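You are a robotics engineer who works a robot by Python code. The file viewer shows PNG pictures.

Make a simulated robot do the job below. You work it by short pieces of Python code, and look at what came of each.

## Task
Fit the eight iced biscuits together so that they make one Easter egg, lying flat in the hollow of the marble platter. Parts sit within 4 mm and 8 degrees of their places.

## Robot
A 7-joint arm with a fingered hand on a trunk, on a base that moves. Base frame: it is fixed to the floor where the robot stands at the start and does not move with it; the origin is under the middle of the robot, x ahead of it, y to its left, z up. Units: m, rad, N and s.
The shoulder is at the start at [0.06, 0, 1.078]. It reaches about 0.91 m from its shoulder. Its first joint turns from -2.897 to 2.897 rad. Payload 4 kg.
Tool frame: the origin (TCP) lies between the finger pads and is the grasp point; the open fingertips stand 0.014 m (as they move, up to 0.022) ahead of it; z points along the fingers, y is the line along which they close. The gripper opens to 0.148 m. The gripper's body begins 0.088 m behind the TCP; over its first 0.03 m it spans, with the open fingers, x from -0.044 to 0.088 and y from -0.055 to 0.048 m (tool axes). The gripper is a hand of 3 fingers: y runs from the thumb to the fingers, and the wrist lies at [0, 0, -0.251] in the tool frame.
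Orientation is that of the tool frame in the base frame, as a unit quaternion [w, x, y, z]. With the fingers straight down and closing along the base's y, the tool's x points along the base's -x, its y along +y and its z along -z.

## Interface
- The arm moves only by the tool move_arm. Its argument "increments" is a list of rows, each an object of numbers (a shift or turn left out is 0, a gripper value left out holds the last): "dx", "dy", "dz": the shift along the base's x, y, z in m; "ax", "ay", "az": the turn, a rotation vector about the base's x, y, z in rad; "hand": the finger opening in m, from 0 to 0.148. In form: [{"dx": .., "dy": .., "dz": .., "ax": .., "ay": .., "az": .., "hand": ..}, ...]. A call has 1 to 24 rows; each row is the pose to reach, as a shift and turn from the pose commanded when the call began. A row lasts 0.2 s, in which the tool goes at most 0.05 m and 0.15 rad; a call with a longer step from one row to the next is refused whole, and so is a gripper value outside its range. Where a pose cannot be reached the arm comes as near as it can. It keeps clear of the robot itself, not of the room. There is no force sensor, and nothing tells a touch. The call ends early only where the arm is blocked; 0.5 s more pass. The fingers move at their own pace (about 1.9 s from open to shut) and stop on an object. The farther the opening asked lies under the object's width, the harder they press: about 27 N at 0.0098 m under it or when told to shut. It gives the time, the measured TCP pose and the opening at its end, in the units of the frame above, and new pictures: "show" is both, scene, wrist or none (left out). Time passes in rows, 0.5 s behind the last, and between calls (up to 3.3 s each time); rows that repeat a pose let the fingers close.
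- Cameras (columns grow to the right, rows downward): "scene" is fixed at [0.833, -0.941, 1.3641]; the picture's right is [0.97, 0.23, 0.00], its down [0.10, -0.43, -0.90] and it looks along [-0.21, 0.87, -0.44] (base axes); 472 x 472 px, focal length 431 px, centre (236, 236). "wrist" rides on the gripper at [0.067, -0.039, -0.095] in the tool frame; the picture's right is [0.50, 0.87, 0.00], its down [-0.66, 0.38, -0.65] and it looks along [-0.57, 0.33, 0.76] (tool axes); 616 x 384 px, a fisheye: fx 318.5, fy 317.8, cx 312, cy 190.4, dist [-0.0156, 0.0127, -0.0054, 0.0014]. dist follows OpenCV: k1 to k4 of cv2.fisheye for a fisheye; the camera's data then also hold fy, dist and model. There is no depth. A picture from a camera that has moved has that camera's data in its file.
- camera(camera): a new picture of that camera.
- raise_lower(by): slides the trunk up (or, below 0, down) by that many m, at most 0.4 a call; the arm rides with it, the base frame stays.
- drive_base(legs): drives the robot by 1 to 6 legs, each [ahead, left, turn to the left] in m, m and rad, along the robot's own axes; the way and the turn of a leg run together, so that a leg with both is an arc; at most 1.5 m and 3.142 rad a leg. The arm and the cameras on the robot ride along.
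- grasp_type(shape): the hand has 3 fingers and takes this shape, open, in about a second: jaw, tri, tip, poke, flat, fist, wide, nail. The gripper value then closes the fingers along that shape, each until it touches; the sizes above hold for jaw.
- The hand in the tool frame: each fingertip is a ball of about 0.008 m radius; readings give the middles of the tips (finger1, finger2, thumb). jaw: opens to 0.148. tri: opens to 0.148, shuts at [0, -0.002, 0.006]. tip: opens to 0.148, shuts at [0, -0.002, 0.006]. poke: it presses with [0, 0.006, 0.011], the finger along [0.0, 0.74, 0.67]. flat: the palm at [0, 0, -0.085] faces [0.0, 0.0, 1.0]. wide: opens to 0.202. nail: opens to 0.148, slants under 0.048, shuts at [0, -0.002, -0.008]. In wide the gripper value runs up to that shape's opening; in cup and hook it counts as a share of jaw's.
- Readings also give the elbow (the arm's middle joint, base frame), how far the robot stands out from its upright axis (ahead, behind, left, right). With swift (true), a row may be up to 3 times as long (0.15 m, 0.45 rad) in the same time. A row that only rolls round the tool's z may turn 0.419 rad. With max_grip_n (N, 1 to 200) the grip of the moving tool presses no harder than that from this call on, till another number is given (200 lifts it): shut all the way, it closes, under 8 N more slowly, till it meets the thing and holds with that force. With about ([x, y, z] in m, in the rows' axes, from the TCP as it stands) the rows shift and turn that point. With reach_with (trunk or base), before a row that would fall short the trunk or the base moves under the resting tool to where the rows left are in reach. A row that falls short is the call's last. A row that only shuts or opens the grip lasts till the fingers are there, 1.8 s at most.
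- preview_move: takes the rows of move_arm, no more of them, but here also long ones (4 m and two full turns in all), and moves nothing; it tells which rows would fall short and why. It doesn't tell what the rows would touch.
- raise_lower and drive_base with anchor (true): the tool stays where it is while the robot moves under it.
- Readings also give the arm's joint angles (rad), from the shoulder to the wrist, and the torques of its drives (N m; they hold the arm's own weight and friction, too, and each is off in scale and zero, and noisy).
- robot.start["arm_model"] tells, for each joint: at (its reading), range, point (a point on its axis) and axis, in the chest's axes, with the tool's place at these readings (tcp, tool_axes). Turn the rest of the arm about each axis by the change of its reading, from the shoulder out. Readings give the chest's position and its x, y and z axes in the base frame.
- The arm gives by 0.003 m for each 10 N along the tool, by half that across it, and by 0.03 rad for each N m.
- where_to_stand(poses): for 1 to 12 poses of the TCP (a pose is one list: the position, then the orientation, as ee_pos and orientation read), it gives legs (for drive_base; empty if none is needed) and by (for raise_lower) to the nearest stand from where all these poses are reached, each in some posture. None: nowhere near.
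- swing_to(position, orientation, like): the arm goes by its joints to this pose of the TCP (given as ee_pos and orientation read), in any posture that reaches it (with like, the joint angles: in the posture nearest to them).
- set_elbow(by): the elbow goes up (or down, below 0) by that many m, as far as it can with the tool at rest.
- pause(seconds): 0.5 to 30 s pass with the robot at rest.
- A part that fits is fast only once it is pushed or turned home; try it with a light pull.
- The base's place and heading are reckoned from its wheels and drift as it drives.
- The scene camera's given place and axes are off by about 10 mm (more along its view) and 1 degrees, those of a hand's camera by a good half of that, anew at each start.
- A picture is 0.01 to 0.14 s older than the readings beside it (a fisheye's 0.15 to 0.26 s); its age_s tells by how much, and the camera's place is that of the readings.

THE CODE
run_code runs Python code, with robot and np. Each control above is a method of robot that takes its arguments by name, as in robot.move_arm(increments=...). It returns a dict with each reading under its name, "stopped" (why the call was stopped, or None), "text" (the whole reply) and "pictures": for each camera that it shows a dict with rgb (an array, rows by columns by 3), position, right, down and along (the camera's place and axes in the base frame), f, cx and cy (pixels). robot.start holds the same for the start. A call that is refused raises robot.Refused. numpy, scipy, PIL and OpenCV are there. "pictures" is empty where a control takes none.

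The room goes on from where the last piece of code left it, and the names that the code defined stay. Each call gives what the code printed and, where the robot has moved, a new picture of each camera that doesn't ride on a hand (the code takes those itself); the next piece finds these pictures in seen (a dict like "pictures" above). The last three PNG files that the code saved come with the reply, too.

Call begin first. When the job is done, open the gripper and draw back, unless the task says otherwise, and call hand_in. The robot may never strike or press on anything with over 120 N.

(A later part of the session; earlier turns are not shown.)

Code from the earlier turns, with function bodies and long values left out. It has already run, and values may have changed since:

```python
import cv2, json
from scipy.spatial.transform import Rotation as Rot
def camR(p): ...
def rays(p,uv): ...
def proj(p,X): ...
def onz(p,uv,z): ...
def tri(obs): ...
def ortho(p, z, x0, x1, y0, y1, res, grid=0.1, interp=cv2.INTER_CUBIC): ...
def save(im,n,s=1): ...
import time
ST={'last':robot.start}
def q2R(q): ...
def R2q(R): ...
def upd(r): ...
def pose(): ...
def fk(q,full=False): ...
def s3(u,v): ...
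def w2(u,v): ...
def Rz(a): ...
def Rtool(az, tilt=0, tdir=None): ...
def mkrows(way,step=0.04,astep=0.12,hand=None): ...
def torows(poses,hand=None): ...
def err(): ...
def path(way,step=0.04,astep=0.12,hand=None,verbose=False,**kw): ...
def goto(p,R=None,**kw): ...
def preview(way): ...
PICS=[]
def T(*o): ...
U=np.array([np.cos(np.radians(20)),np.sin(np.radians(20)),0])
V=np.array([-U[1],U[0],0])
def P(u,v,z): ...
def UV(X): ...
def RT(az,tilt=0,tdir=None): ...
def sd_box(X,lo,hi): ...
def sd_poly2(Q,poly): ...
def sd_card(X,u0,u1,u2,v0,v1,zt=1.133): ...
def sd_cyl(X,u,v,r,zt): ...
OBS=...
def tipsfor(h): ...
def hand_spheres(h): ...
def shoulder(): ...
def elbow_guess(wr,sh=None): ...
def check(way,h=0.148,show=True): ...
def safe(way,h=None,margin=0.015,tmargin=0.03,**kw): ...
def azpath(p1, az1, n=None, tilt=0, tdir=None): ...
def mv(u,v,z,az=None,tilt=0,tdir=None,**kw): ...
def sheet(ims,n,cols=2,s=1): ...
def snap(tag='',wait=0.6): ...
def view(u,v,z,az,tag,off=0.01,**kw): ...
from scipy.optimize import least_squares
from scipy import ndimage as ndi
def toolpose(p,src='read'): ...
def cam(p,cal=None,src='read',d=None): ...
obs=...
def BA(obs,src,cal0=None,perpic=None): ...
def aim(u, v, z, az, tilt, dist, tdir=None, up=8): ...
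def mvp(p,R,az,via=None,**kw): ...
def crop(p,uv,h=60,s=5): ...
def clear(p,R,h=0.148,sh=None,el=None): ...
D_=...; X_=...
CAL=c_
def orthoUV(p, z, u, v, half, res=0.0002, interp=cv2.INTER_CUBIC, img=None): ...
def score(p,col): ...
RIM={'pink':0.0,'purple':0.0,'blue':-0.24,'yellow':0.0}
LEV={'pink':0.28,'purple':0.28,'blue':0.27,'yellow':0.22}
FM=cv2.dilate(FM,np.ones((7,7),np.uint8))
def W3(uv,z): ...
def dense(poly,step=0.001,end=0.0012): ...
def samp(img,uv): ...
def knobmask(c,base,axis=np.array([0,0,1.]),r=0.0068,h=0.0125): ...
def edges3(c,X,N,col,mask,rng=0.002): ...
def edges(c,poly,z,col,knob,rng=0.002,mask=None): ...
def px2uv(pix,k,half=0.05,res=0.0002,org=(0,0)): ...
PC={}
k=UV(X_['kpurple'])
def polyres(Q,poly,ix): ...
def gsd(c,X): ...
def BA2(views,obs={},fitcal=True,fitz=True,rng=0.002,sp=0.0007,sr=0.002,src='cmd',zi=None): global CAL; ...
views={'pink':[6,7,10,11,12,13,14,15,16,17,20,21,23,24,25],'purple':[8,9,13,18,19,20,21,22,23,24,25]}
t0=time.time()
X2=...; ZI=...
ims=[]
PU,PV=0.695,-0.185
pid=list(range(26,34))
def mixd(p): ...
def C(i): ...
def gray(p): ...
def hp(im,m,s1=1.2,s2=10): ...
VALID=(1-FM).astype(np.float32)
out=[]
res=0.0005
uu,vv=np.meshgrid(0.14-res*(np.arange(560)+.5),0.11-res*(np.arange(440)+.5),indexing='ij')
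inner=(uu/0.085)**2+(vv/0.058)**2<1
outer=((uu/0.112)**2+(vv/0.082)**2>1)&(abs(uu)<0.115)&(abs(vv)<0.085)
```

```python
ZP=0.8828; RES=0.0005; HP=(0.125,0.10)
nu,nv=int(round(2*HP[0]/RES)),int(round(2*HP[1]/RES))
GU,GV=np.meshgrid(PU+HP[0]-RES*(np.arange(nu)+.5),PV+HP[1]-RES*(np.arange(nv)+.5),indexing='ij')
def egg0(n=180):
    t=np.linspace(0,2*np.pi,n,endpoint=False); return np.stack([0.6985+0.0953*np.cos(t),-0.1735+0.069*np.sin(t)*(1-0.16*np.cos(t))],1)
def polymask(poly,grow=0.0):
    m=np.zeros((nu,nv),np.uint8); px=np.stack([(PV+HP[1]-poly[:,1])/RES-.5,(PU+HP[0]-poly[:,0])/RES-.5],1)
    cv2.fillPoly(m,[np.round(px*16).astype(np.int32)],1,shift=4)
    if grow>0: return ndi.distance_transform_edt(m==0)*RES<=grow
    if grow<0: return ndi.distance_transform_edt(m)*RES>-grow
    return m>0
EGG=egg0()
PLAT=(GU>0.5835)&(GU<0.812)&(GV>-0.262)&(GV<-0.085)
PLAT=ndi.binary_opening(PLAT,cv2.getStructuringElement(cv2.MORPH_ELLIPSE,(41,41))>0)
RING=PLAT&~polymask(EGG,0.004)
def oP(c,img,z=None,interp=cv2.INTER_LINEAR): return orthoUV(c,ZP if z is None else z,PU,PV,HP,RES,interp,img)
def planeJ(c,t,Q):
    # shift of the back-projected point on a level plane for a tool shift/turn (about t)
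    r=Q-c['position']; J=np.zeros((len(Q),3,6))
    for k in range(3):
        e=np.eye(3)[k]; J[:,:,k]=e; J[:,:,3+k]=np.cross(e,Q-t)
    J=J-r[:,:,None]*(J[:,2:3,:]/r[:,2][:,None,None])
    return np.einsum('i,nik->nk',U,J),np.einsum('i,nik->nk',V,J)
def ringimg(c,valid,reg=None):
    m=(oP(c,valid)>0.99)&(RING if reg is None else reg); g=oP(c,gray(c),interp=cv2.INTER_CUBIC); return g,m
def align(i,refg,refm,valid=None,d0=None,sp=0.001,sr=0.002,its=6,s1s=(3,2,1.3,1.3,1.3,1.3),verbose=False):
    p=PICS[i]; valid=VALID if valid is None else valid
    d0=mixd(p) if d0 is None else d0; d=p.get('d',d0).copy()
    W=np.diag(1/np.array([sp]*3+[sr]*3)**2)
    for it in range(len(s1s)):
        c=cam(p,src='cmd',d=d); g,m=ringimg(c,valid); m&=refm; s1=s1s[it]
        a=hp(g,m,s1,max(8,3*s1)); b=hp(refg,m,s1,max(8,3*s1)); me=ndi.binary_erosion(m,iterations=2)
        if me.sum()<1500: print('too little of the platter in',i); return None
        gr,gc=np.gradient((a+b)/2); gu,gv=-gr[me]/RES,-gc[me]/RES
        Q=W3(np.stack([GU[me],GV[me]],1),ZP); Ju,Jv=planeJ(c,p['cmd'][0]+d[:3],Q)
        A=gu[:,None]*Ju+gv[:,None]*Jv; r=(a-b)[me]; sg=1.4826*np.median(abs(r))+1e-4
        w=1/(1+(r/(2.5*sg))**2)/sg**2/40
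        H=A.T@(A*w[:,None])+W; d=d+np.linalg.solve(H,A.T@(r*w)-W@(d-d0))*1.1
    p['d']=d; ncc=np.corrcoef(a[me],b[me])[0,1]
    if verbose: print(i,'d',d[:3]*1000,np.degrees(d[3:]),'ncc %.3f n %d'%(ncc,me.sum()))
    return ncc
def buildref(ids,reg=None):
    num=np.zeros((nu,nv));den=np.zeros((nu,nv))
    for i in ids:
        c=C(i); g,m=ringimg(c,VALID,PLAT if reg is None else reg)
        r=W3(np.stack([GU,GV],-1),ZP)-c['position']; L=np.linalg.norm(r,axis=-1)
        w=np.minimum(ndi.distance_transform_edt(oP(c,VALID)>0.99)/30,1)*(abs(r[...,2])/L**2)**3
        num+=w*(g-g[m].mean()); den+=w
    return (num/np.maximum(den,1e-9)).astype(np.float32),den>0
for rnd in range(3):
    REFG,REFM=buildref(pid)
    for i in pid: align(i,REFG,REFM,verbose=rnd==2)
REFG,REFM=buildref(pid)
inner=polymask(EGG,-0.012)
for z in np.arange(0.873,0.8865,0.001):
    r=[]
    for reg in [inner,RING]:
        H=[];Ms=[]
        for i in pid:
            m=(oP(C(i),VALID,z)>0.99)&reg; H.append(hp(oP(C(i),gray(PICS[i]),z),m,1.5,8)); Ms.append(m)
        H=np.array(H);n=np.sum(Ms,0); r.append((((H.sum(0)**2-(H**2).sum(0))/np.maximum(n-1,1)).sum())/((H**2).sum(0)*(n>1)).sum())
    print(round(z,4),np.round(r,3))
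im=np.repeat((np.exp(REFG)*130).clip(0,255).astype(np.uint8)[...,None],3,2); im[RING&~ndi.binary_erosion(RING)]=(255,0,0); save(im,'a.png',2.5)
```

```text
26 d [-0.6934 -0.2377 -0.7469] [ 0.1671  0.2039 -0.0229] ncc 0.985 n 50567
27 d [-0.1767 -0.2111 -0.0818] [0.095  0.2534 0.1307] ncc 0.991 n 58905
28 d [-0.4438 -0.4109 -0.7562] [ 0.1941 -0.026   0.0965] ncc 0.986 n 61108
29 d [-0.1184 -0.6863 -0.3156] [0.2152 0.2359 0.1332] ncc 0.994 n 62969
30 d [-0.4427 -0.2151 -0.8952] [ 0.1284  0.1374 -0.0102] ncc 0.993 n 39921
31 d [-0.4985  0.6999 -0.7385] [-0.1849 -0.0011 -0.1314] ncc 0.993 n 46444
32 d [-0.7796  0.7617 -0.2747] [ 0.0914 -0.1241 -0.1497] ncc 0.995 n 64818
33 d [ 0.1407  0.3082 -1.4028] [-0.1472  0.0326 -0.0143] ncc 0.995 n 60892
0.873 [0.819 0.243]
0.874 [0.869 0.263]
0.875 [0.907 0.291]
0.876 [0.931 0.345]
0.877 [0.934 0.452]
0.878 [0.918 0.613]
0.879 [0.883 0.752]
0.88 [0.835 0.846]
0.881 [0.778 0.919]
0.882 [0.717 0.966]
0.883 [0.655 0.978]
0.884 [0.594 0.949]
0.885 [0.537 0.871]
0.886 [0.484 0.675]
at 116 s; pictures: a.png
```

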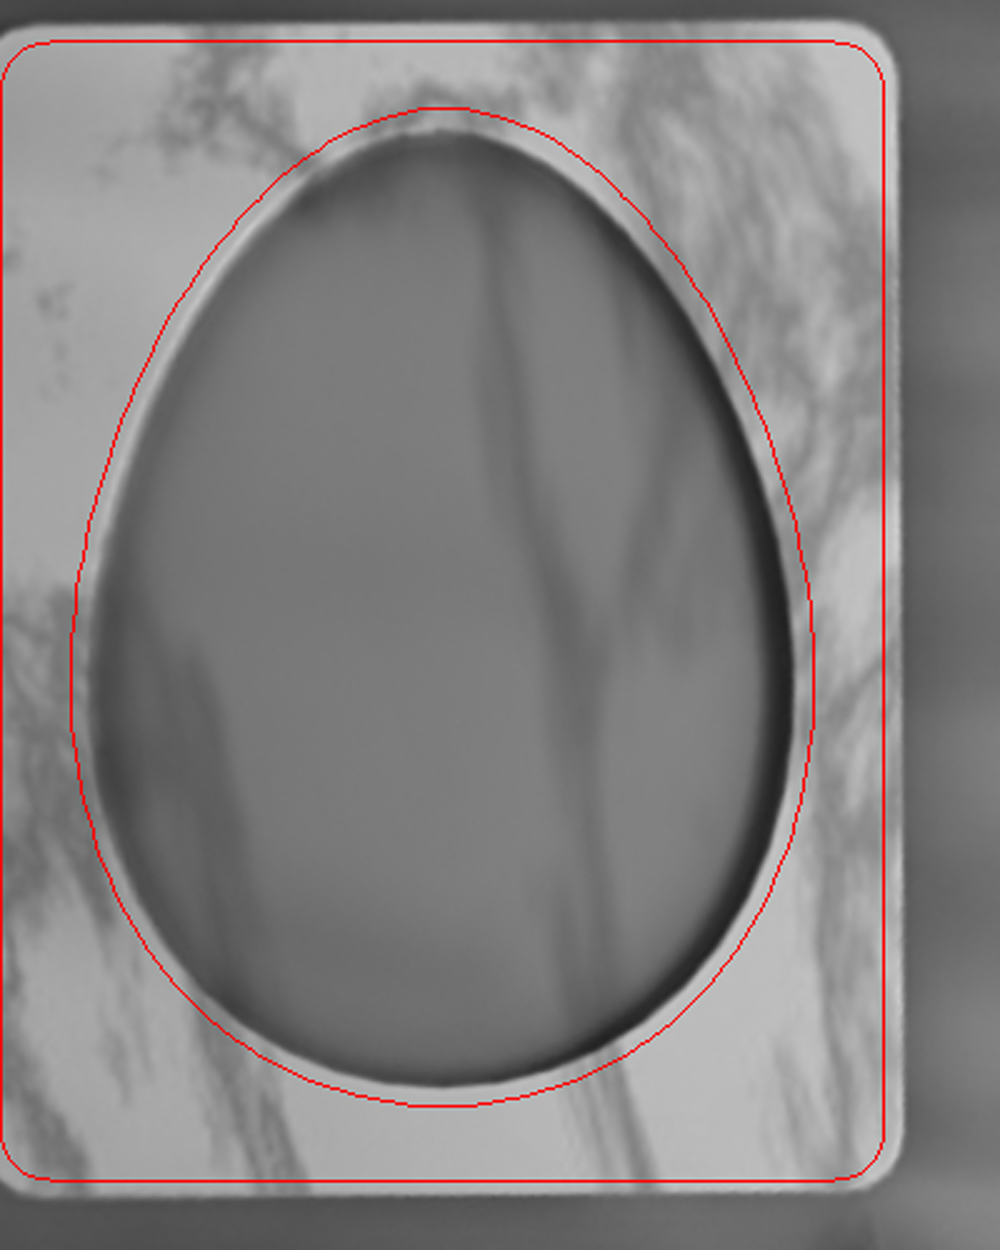

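```python
ZF=0.8767
def eggf(x,n=240):
    t=np.linspace(0,2*np.pi,n,endpoint=False); a=np.stack([x[3]*np.cos(t),x[4]*np.sin(t)*(1-x[5]*np.cos(t)+x[6]*np.cos(2*t))],1)
    c,s=np.cos(x[2]),np.sin(x[2]); return a@np.array([[c,s],[-s,c]])+x[:2]
def sdist(Q,poly):
    poly=np.asarray(poly); a=poly; e=np.roll(poly,-1,0)-a
    w=Q[:,None,:]-a[None]; t=np.clip((w*e).sum(-1)/(e*e).sum(-1),0,1); dd=np.linalg.norm(w-t[...,None]*e,axis=-1).min(1)
    y=Q[:,1:2]; cond=(a[:,1]<=y)!=((a+e)[:,1]<=y); xi=a[:,0]+(y-a[:,1])*e[:,0]/np.where(e[:,1]==0,1e-12,e[:,1])
    ins=(cond&(Q[:,0:1]<xi)).sum(1)%2==1
    return np.where(ins,-dd,dd)
E0=egg0(240); tn=np.roll(E0,-1,0)-np.roll(E0,1,0); tn/=np.linalg.norm(tn,axis=1,keepdims=True); N0=np.stack([tn[:,1],-tn[:,0]],1)
s=np.linspace(-0.003,0.003,61); EP=[]
for i in pid+[7,8,24,25]:
    if i not in pid:
        if 'cmd' not in PICS[i]: continue
        align(i,REFG,REFM,d0=PICS[i]['d'].copy(),verbose=True) if False else None
        continue
    c=C(i); X=W3(E0[:,None,:]+N0[:,None,:]*s[None,:,None],ZP); uv=proj(c,X); pr=samp(np.exp(gray(c)),uv); ok=samp(VALID,uv).min(1)>0.99
    r=c['position']-W3(E0,ZP); face=-(r*W3(N0,0)).sum(1)/r[:,2]
    g=ndi.gaussian_filter1d(pr,3,axis=1,order=1); k=g[:,8:-8].argmax(1)+8
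    for j in np.where(ok)[0]: EP.append([*(E0[j]+N0[j]*s[k[j]]),face[j],j,g[j,k[j]]])
EP=np.array(EP); sel=(EP[:,2]<0.05)|(EP[:,1]<-0.17)
sol=least_squares(lambda x:sdist(EP[sel,:2],eggf(x))/0.0002,[0.6985,-0.1735,0,0.095,0.069,0.16,0],loss='soft_l1',x_scale=[1e-3,1e-3,1e-2,1e-3,1e-3,1e-2,1e-2])
EX=sol.x; EGG=eggf(EX); print(EX,'rms mm',sol.fun.std()*0.2,sel.sum())
rr=sdist(EP[:,:2],EGG)*1000
for j0 in range(0,240,20):
    m=(EP[:,3]>=j0)&(EP[:,3]<j0+20); print(j0,'hidden wall',np.round(np.median(rr[m&(EP[:,2]<0)]),2) if (m&(EP[:,2]<0)).any() else None,'seen wall',np.round(np.median(rr[m&(EP[:,2]>0.2)]),2))
ims=[]
mv(0.62,-0.25,1.06,-180)
mv(0.58,-0.40,1.06,-120)
for (u,v,z,az) in [(0.595,-0.50,1.03,-90),(0.59,-0.50,1.03,-30),(0.595,-0.50,1.03,-150),(0.70,-0.47,1.035,-50),(0.73,-0.50,1.035,-10)]:
    try:
        mv(u,v,z,az); ims.append(snap('blue')['rgb']); print(PICS[-1]['id'],end=' ')
    except RuntimeError as e: print(az,e)
    print(az,*err(),ST['last']['joint angles'])
sheet(ims,'a.png')
```

```text
[ 0.6982 -0.1729  0.0107  0.0957  0.0702  0.1618  0.0045] rms mm 0.2384933348566583 944
0 hidden wall None seen wall -0.59
20 hidden wall None seen wall -1.16
40 hidden wall None seen wall -0.95
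60 hidden wall None seen wall -0.36
80 hidden wall -0.06 seen wall -0.29
100 hidden wall 0.09 seen wall -0.1
120 hidden wall 0.07 seen wall -0.05
140 hidden wall 0.06 seen wall -0.02
160 hidden wall 0.05 seen wall -0.01
180 hidden wall -0.01 seen wall -0.04
200 hidden wall 0.01 seen wall -0.01
220 hidden wall None seen wall 0.01
34 -90 [-0.0272 -1.6557 -2.2   ] [ 0.4701 -0.2038  0.0219] [0.232, 0.616, -0.497, 1.557, 0.333, 1.051, -0.3]
35 -30 [ 0.0713  0.5544 -1.7   ] [0.4013 0.0978 0.0142] [0.377, 0.572, -0.284, 1.569, 0.185, 1.03, -1.244]
36 -150 [ 0.0728  0.4443 -0.6   ] [ 0.2853 -0.2986  0.1487] [0.073, 0.675, -0.737, 1.56, 0.499, 1.094, 0.63]
37 -50 [-1.2343  1.9414 -0.6   ] [ 0.3703  0.1831 -0.2572] [0.262, 0.822, -0.323, 1.115, 0.255, 1.244, -0.747]
38 -10 [0.3143 0.0716 0.    ] [ 0.2123  0.5442 -0.0359] [0.389, 0.993, -0.171, 0.764, 0.148, 1.401, -1.388]
at 136 s; pictures: scene, a.png
```

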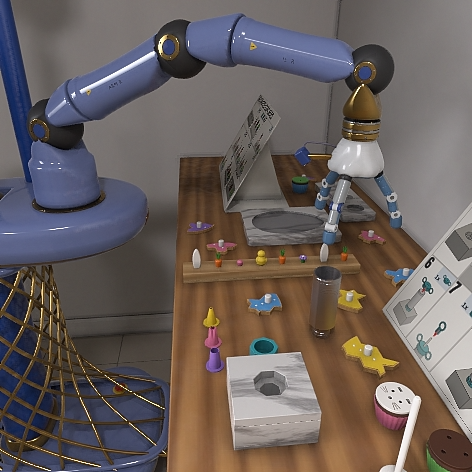

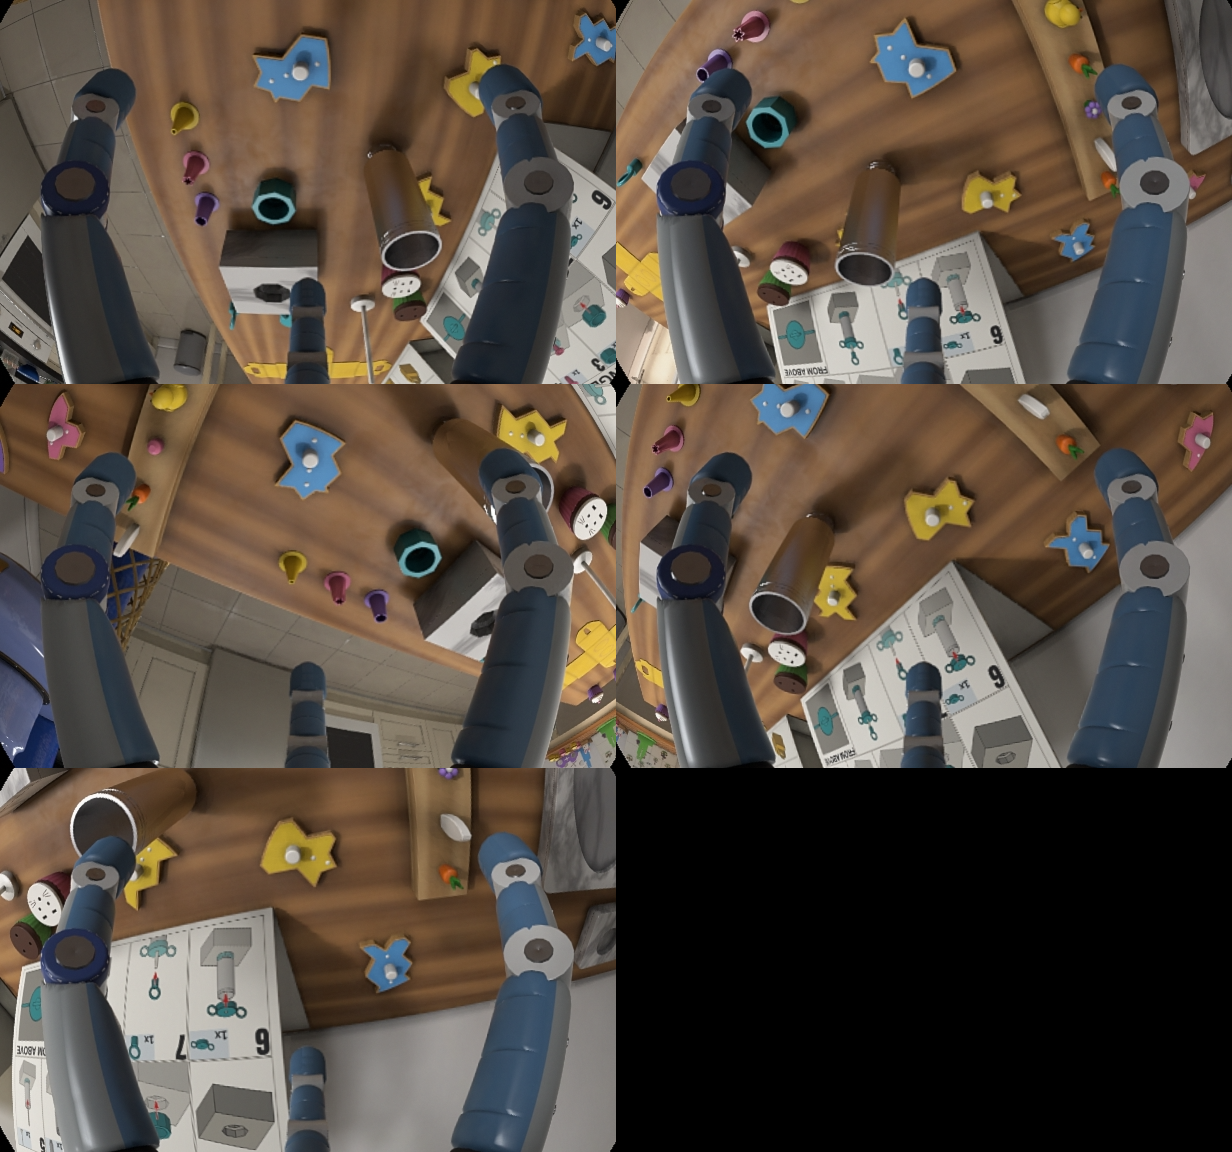

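```python
ims=[]
def tryview(u,v,z,az,tilt=0,tdir=None,tag='',**kw):
    try:
        mvp(P(u,v,z),RT(az,tilt,tdir),az,**kw); ims.append(snap(tag)['rgb']); print(PICS[-1]['id'],end=' ')
    except RuntimeError as e: print(az,e)
    print(az,*err(),ST['last']['joint angles'])
tryview(0.72,-0.58,1.07,-60,20,-20,'yellow2')
tryview(0.71,-0.66,1.07,-120,30,-35,'yellow2')
tryview(0.74,-0.50,1.05,-130,20,-10,'yellow')
tryview(0.86,-0.40,1.03,-130,28,-10,'blue2')
tryview(0.87,-0.28,1.0,-160,28,0,'pink2')
tryview(0.87,-0.25,0.99,-90,22,0,'pink2')
tryview(0.86,-0.40,1.0,-70,22,-10,'blue2')
tryview(0.84,-0.25,0.97,-10,15,0,'pink2')
sheet(ims[:4],'a.png'); sheet(ims[4:],'b.png')
```

```text
39 -60 [-0.2504  1.3672 -0.1   ] [ 0.3013  0.1183 -0.1025] [0.44, 0.761, -0.302, 1.162, 0.386, 0.934, -0.815]
40 -120 [ 2.1849  0.5628 -0.7   ] [ 0.533 -0.312  0.265] [0.421, 0.796, -0.489, 1.211, 0.607, 0.728, -0.012]
41 -130 [-1.5826  3.3514 -0.8   ] [ 0.2525 -0.2836 -0.0384] [0.166, 0.738, -0.534, 1.335, 0.627, 0.881, 0.354]
42 -130 [-0.7437 -0.8603  0.8   ] [ 0.3999 -0.3462 -0.0919] [0.007, 0.918, -0.51, 1.103, 0.649, 0.761, 0.602]
43 -160 [-0.3982 -0.5436 -3.1   ] [-0.0638 -0.492  -0.3527] [-0.227, 0.946, -0.59, 1.203, 0.792, 0.693, 1.194]
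44 -90 [-1.2376 -0.3344 -0.7   ] [ 0.5128 -0.4195  0.1405] [-0.162, 0.979, -0.422, 1.051, 0.511, 0.806, 0.209]
45 -70 [-1.7437  2.3397  0.4   ] [0.1599 0.0801 0.198 ] [0.11, 1.009, -0.339, 0.927, 0.414, 0.878, -0.281]
46 -10 [-0.6468  0.7262  1.2   ] [0.3395 0.1808 0.081 ] [-0.045, 0.967, -0.176, 1.045, 0.209, 0.885, -1.026]
at 155 s; pictures: scene, a.png, b.png
```

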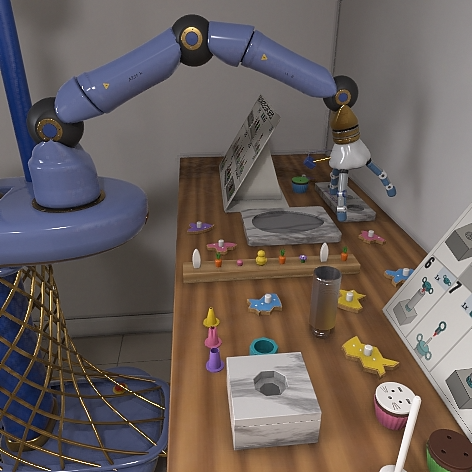

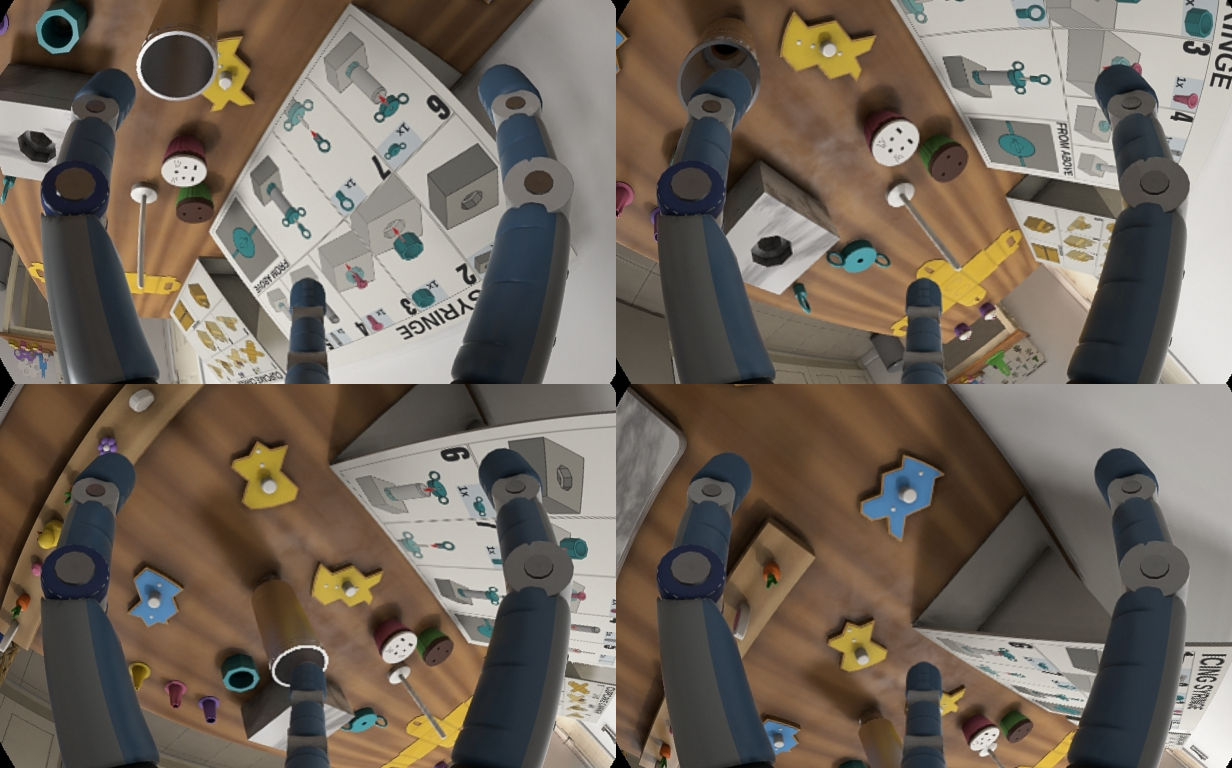

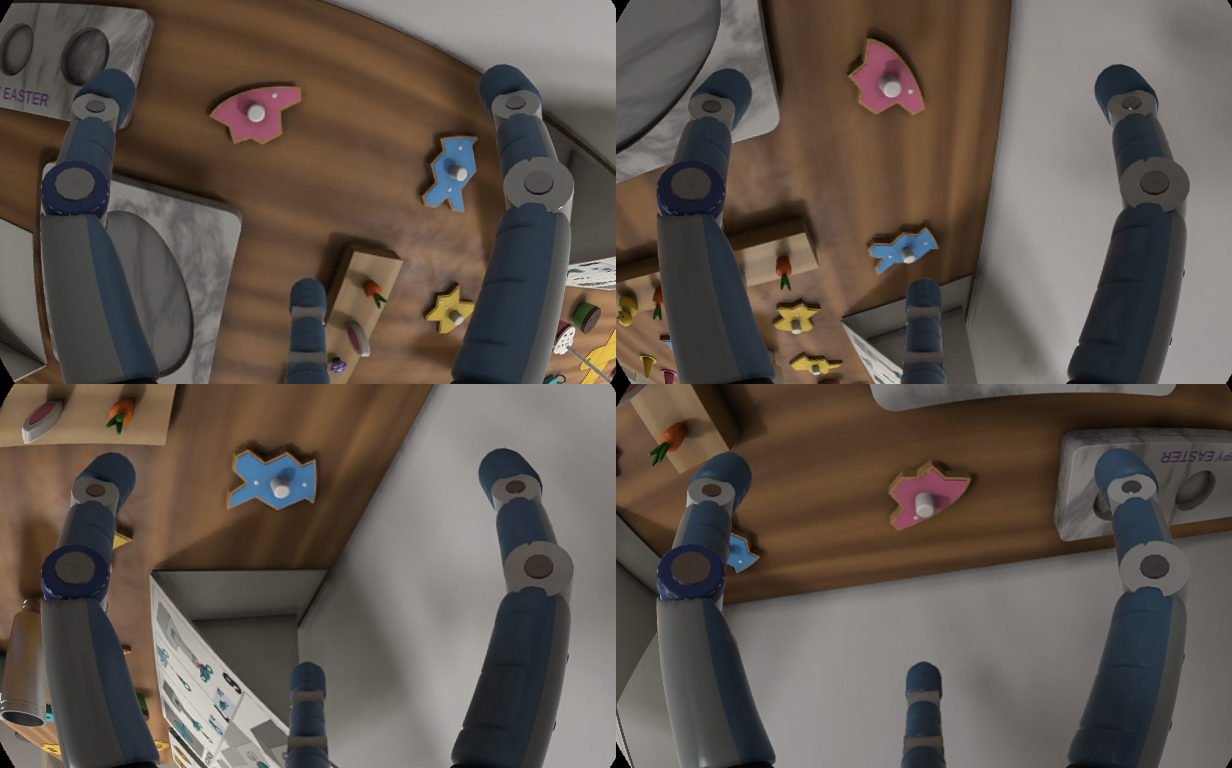

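```python
ims=[]
tryview(0.76,-0.20,1.02,-130,10,0,'platter')
tryview(0.80,-0.19,1.02,-170,25,0,'platter')
mvp(P(0.68,-0.22,1.15),RT(-100),-100)
mv(0.62,-0.2,1.21,0)
tryview(0.74,0.0,1.22,75,20,30,'purple2')
tryview(0.79,0.13,1.23,95,38,20,'purple2')
sheet(ims,'a.png')
save(PICS[-1]['rgb'],'b.png',2)
```

```text
47 -130 [ 0.1296  0.1032 -1.8   ] [ 0.0792 -0.199  -0.0725] [-0.422, 0.773, -0.609, 1.379, 0.511, 0.958, 0.942]
48 -170 [-1.0379 -0.6745 -0.9   ] [-0.2243 -0.0755 -0.0525] [-0.525, 0.771, -0.702, 1.503, 0.742, 0.658, 1.478]
49 75 [-1.1725  0.5051 -0.6   ] [-0.2422  0.2146 -0.2972] [-0.34, 0.536, 0.024, 1.047, 0.045, 1.218, -2.005]
50 95 [-1.6946  0.244  -0.4   ] [-0.391   0.1603 -0.4637] [-0.564, 0.677, 0.024, 0.895, -0.197, 0.934, -2.061]
at 175 s; pictures: scene, a.png, b.png
```

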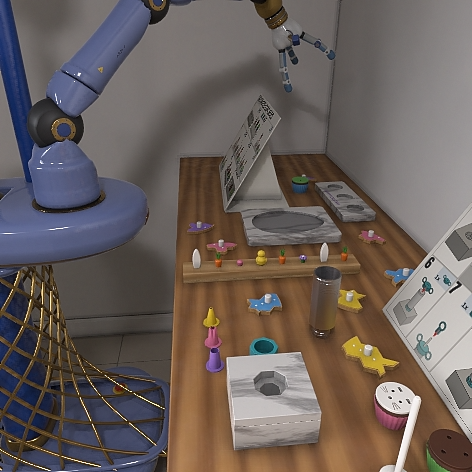

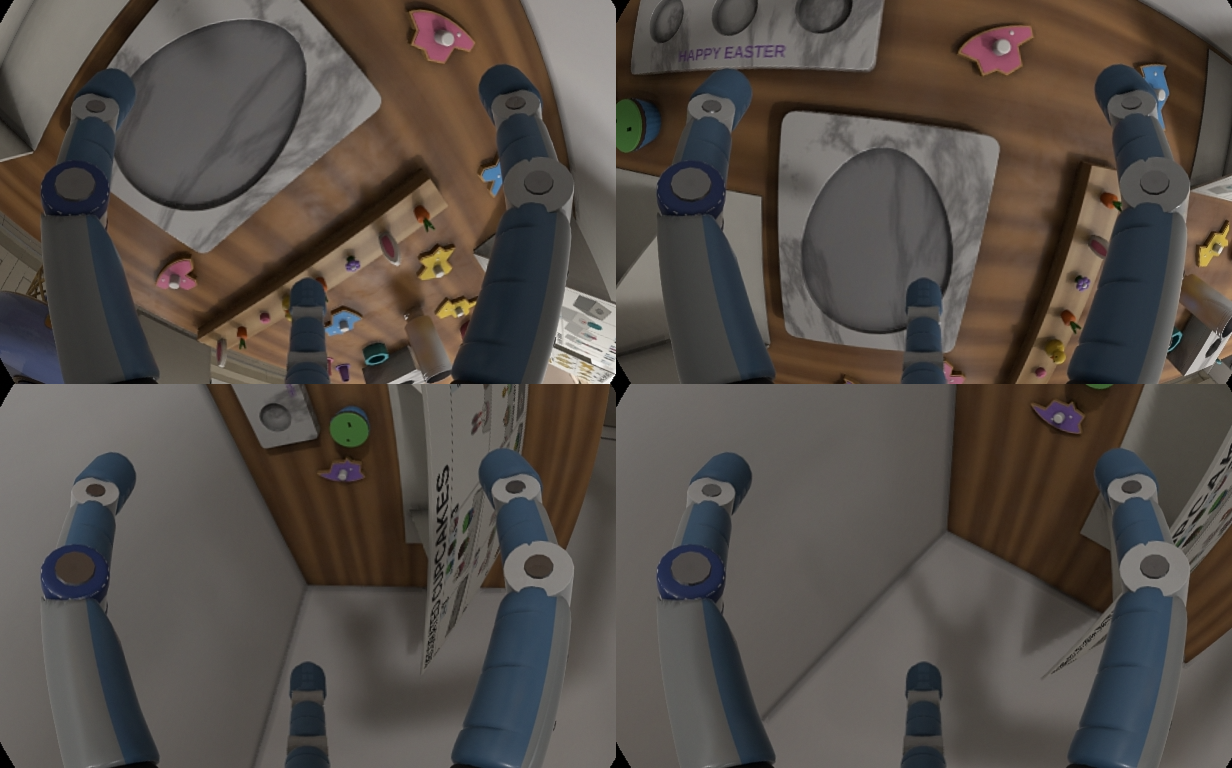

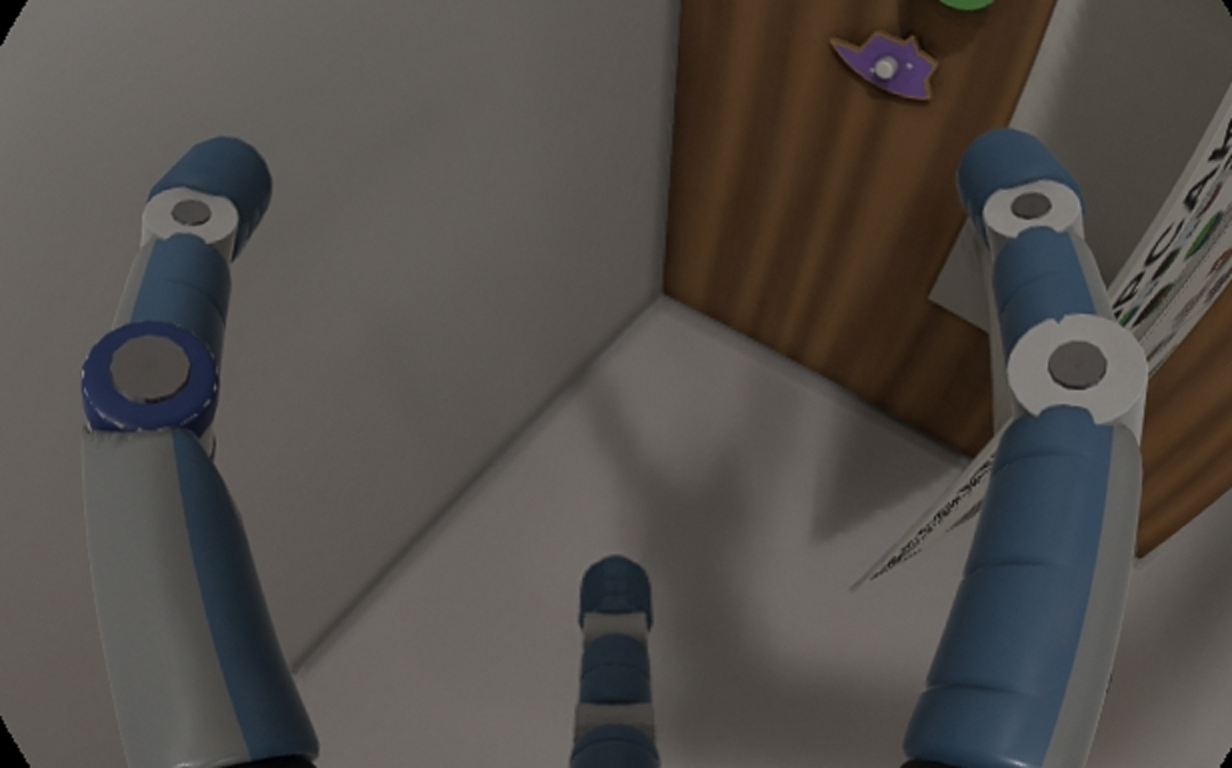

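```python
safe([(P(0.72,0.0,1.22),RT(75,20,30)),(P(0.60,-0.2,1.21),RT(20))]); ST['az']=20
for i in range(34,51): PICS[i]['d']=mixd(PICS[i])
for i in [47,48]: align(i,REFG,REFM,verbose=True)
ZK=0.8818
kobs={'blue':{34:(299,73),35:(300,68),36:(309,76),37:(171,25),41:(153,217)},
'yellow':{37:(316,135),38:(292,88),41:(268,102),35:(369,204),42:(247,275)},
'yellow2':{39:(225,83),40:(212,50),41:(350,207),36:(538,56)},
'blue2':{42:(291,111),43:(461,174),44:(292,258),45:(281,107),38:(390,206)},
'pink2':{43:(256,114),44:(276,89),46:(308,127),47:(446,39),48:(385,47)},
'purple2':{49:(342,92),50:(442,34)}}
KN={}
for n,o in kobs.items():
    Q=np.array([UV(onz(C(i),uv,ZK))[0] for i,uv in o.items()]); KN[n]=np.median(Q,0)[:2]; print(n,KN[n],Q.std(0)*1000)
best={'blue':[34,35,36],'yellow':[37,38,41],'yellow2':[40,41,36],'blue2':[42,45,43],'pink2':[43,44,48],'purple2':[49,50]}
out=[np.clip(1.2*np.mean([orthoUV(C(i),ZI,*KN[n],0.05) for i in best[n]],0),0,255).astype(np.uint8) for n in best]
sheet(out,'a.png',3)
def TT(o):
    X,e=tri([(C(i),uv) for i,uv in o.items()]); return UV(X),np.round(np.array(e)*1000,1)
print('cupcake top',TT({49:(349,46),26:(229,305),27:(398,331),32:(40,73)}))
print('card top far',TT({49:(422,290),50:(425,295)}))
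print('wall corner',TT({49:(307,200),50:(332,147)}))
print('barrel top',TT({34:(412,250),35:(249,266),37:(163,227),38:(104,55),39:(177,65),41:(299,280)}))
print('rod top',TT({39:(141,287),40:(343,268),41:(443,352)}))
print('cupcake pink',TT({39:(184,168),40:(280,144),41:(398,262),35:(173,271)}))
print('card2 corner',TT({39:(352,4),41:(330,82),45:(149,188),38:(272,140)}))
print('ear',TT({38:(455,59),41:(141,16),45:(42,39)}),'carrot',TT({38:(456,119),45:(116,48),44:(168,288),43:(383,304)}))
```

```text
47 d [-0.2652  0.4712 -1.3835] [-0.0587 -0.2017 -0.0504] ncc 0.992 n 42301
48 d [ 0.6805  0.2922 -0.804 ] [-0.185   0.1053 -0.0147] ncc 0.988 n 55466
blue [ 0.5885 -0.5054] [0.3718 0.4254 0.    ]
yellow [ 0.7477 -0.5148] [0.5331 1.0571 0.    ]
yellow2 [ 0.7268 -0.6647] [0.9169 0.7144 0.    ]
blue2 [ 0.8963 -0.4377] [0.7888 1.0374 0.    ]
pink2 [ 0.8921 -0.2536] [0.8827 0.9669 0.    ]
purple2 [0.8265 0.1868] [0.3288 0.6289 0.    ]
cupcake top (array([0.7931, 0.1003, 0.8967]), array([0.1, 0.3, 0.7, 0.7]))
card top far (array([0.6971, 0.3778, 1.1187]), array([0.8, 0.8]))
wall corner (array([0.9965, 0.5212, 0.8544]), array([1.2, 1.2]))
barrel top (array([ 0.6684, -0.5963,  0.9843]), array([1.9, 1. , 1.8, 4.2, 0.4, 1.2]))
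rod top (array([ 0.6813, -0.8757,  1.0061]), array([1.2, 0.8, 1.5]))
cupcake pink (array([ 0.7181, -0.7822,  0.8967]), array([1.7, 2.5, 0.8, 0.8]))
card2 corner (array([ 0.8017, -0.546 ,  0.8672]), array([1.2, 1.4, 2.3, 0.6]))
ear (array([ 0.7315, -0.3856,  0.9065]), array([1.2, 0.1, 1.2])) carrot (array([ 0.7774, -0.3868,  0.9164]), array([0.9, 1.3, 2.8, 1. ]))
at 178 s; pictures: scene, a.png
```

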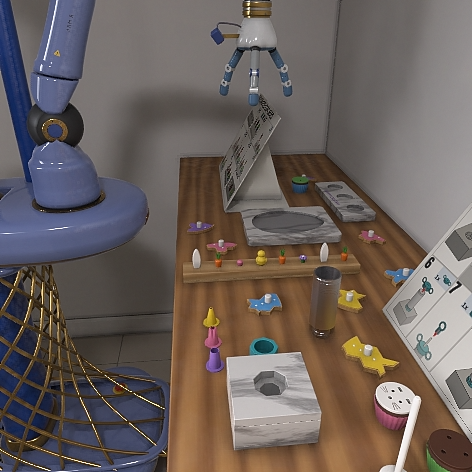

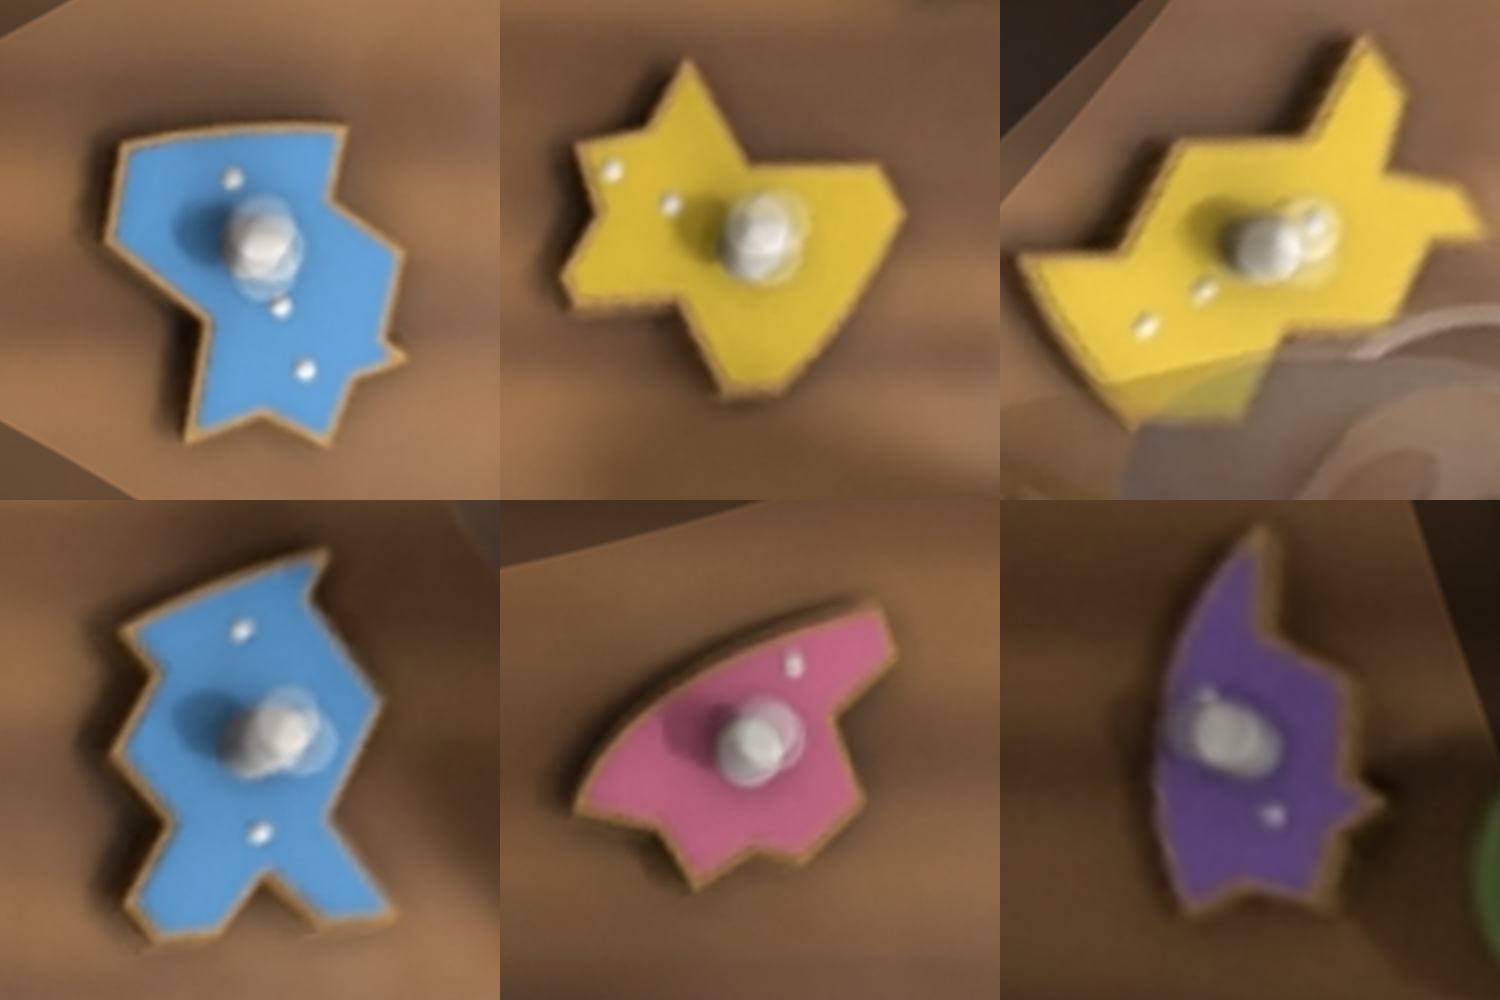

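```python
OBS['wall']=lambda X:0.992-X[:,0]
OBS['barrel']=lambda X:sd_cyl(X,0.669,-0.596,0.022,0.988)
OBS['card2']=lambda X:sd_card(X,0.797,0.95,1.0,-0.96,-0.543,1.128)
OBS['card1']=lambda X:sd_card(X,0.538,0.688,0.738,-0.056,0.385,1.128)
OBS['rack']=lambda X:sd_box(X,(0.43,-0.41,0),(0.82,-0.365,0.922))
OBS['cup1']=lambda X:sd_cyl(X,0.793,0.10,0.028,0.902)
OBS['cup2']=lambda X:sd_cyl(X,0.718,-0.782,0.028,0.902)
OBS['rod']=lambda X:sd_cyl(X,0.681,-0.876,0.02,1.01)
clk={'blue':((0,0),'blue',[(129,153),(200,139),(270,132),(339,134),(326,205),(397,256),(380,345),(391,356),(349,374),(324,435),(262,408),(196,430),(214,316),(114,239)],(0,2+1)),
'yellow':((500,0),'yellow',[(688,72),(744,171),(875,171),(897,213),(845,305),(780,384),(727,387),(684,292),(578,298),(567,275),(608,211),(586,151),(652,135)],None),
'yellow2':((1000,0),'yellow',[(1365,48),(1400,97),(1378,180),(1458,194),(1474,230),(1428,235),(1388,318),(1282,320),(1239,412),(1135,417),(1078,345),(1030,262),(1127,260),(1184,148),(1310,146)],None),
'blue2':((0,500),'blue',[(133,633),(220,590),(317,561),(303,597),(375,702),(323,820),(386,909),(323,915),(264,868),(217,925),(160,931),(134,902),(178,823),(121,752),(164,672)],None),
'pink2':((500,500),'pink',[(584,801),(620,750),(676,697),(740,657),(805,630),(872,612),(887,651),(828,714),(856,798),(799,851),(752,843),(697,876),(663,822)],None),
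'purple2':((1000,500),'purple',[(1256,550),(1257,640),(1340,685),(1338,783),(1367,802),(1336,825),(1313,891),(1243,877),(1190,902),(1168,835),(1159,765),(1167,690),(1198,618)],None)}
for n,(org,col,pl,_) in clk.items(): PC[n]=dict(col=col,knob=KN[n].copy(),poly=px2uv(pl,KN[n],org=org))
vw={'blue':[34,35,36,41],'yellow':[37,38,41,35,42],'yellow2':[40,41],'blue2':[42,45,43,44,38],'pink2':[43,44,46,47,48],'purple2':[49,50]}
for it in range(2):
    for n in vw:
        z,Xk=BA2({n:vw[n]},{n:{i:kobs[n][i] for i in vw[n]}},fitcal=False,fitz=False,rng=0.002 if it==0 else 0.0012,sp=0.001,sr=0.003)
        k=UV(Xk[n]); PC[n]['knob']=np.mean([UV(onz(C(i),kobs[n][i],ZK))[0][:2] for i in best[n] if i in vw[n]],0); print(n,k,PC[n]['knob'])
        PC[n]['ds']={i:PICS[i]['d'].copy() for i in vw[n]}
PC['pink']['knob']=UV(X2['kpink'])[:2]; PC['purple']['knob']=UV(X2['kpurple'])[:2]
best['pink']=[12,13,15,16,17,23]; best['purple']=[18,19,20,21,22,23]; best['yellow2']=[40]
def drawpoly(im,poly,k,half,res,colr=(255,255,255),th=1):
    hu,hv=(half,half) if np.isscalar(half) else half
    px=np.stack([(k[1]+hv-poly[:,1])/res-.5,(k[0]+hu-poly[:,0])/res-.5],1)
    cv2.polylines(im,[np.round(px*16).astype(np.int32)],True,colr,th,cv2.LINE_AA,shift=4)
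def circ(c,r,n=40): t=np.linspace(0,2*np.pi,n,endpoint=False); return np.array(c)+r*np.stack([np.cos(t),np.sin(t)],1)
out=[]
for n,pc in PC.items():
    im=np.clip(1.2*np.mean([orthoUV(cam(PICS[i],src='cmd',d=pc.get('ds',{}).get(i)),ZI,*pc['knob'],0.05) for i in best[n]],0),0,255).astype(np.uint8)
    drawpoly(im,pc['poly'],pc['knob'],0.05,0.0002,(0,255,0)); drawpoly(im,circ(pc['knob'],0.006),pc['knob'],0.05,0.0002,(255,0,0)); out.append(im)
sheet(out,'a.png',3)
```

```text
z 0.86989 cal [ 0.4238  2.1259 -1.4972] [ 0.0334  0.8565 -0.0379] rms px [0.08 0.08 0.09] d rms [0.2342 0.4906 0.1682] [0.0359 0.0229 0.0353]
blue [ 0.5885 -0.5059  0.8816] [ 0.5885 -0.5058]
z 0.86989 cal [ 0.4238  2.1259 -1.4972] [ 0.0334  0.8565 -0.0379] rms px [] d rms [0.2726 0.4048 0.1501] [0.0323 0.0253 0.025 ]
yellow [ 0.7479 -0.516   0.8829] [ 0.7481 -0.5163]
z 0.86989 cal [ 0.4238  2.1259 -1.4972] [ 0.0334  0.8565 -0.0379] rms px [] d rms [1.1191 0.0261 0.1432] [0.0034 0.0878 0.0381]
yellow2 [ 0.7255 -0.6633  0.8851] [ 0.7256 -0.6654]
z 0.86989 cal [ 0.4238  2.1259 -1.4972] [ 0.0334  0.8565 -0.0379] rms px [0.07 0.09] d rms [0.6075 0.4325 0.2909] [0.0322 0.0398 0.0486]
blue2 [ 0.8965 -0.4377  0.8827] [ 0.8967 -0.438 ]
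z 0.86989 cal [ 0.4238  2.1259 -1.4972] [ 0.0334  0.8565 -0.0379] rms px [0.12 0.14 0.18 0.09 0.09] d rms [0.7448 0.514  0.4324] [0.03   0.0455 0.1063]
pink2 [ 0.8913 -0.2531  0.8834] [ 0.8914 -0.2531]
z 0.86989 cal [ 0.4238  2.1259 -1.4972] [ 0.0334  0.8565 -0.0379] rms px [] d rms [0.1422 0.0063 0.0066] [0.0006 0.0249 0.0099]
purple2 [0.8267 0.1857 0.8859] [0.8278 0.1878]
z 0.86989 cal [ 0.4238  2.1259 -1.4972] [ 0.0334  0.8565 -0.0379] rms px [0.09 0.1  0.08] d rms [0.2596 0.5035 0.2518] [0.037  0.0253 0.0312]
blue [ 0.5887 -0.506   0.8817] [ 0.5887 -0.5059]
z 0.86989 cal [ 0.4238  2.1259 -1.4972] [ 0.0334  0.8565 -0.0379] rms px [] d rms [0.2726 0.4048 0.1501] [0.0323 0.0253 0.025 ]
yellow [ 0.7479 -0.516   0.8829] [ 0.7481 -0.5163]
z 0.86989 cal [ 0.4238  2.1259 -1.4972] [ 0.0334  0.8565 -0.0379] rms px [] d rms [1.1191 0.0261 0.1432] [0.0034 0.0878 0.0381]
yellow2 [ 0.7255 -0.6633  0.8851] [ 0.7256 -0.6654]
z 0.86989 cal [ 0.4238  2.1259 -1.4972] [ 0.0334  0.8565 -0.0379] rms px [0.06 0.07] d rms [0.6082 0.4582 0.2724] [0.0331 0.0409 0.0483]
blue2 [ 0.8966 -0.4378  0.8827] [ 0.8968 -0.4382]
z 0.86989 cal [ 0.4238  2.1259 -1.4972] [ 0.0334  0.8565 -0.0379] rms px [0.13 0.14 0.19 0.11 0.1 ] d rms [0.7584 0.5066 0.4249] [0.0286 0.0531 0.1074]
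pink2 [ 0.8914 -0.2531  0.8834] [ 0.8915 -0.253 ]
z 0.86989 cal [ 0.4238  2.1259 -1.4972] [ 0.0334  0.8565 -0.0379] rms px [] d rms [0.1422 0.0063 0.0066] [0.0006 0.0249 0.0099]
purple2 [0.8267 0.1857 0.8859] [0.8278 0.1878]
at 178 s; pictures: a.png
```

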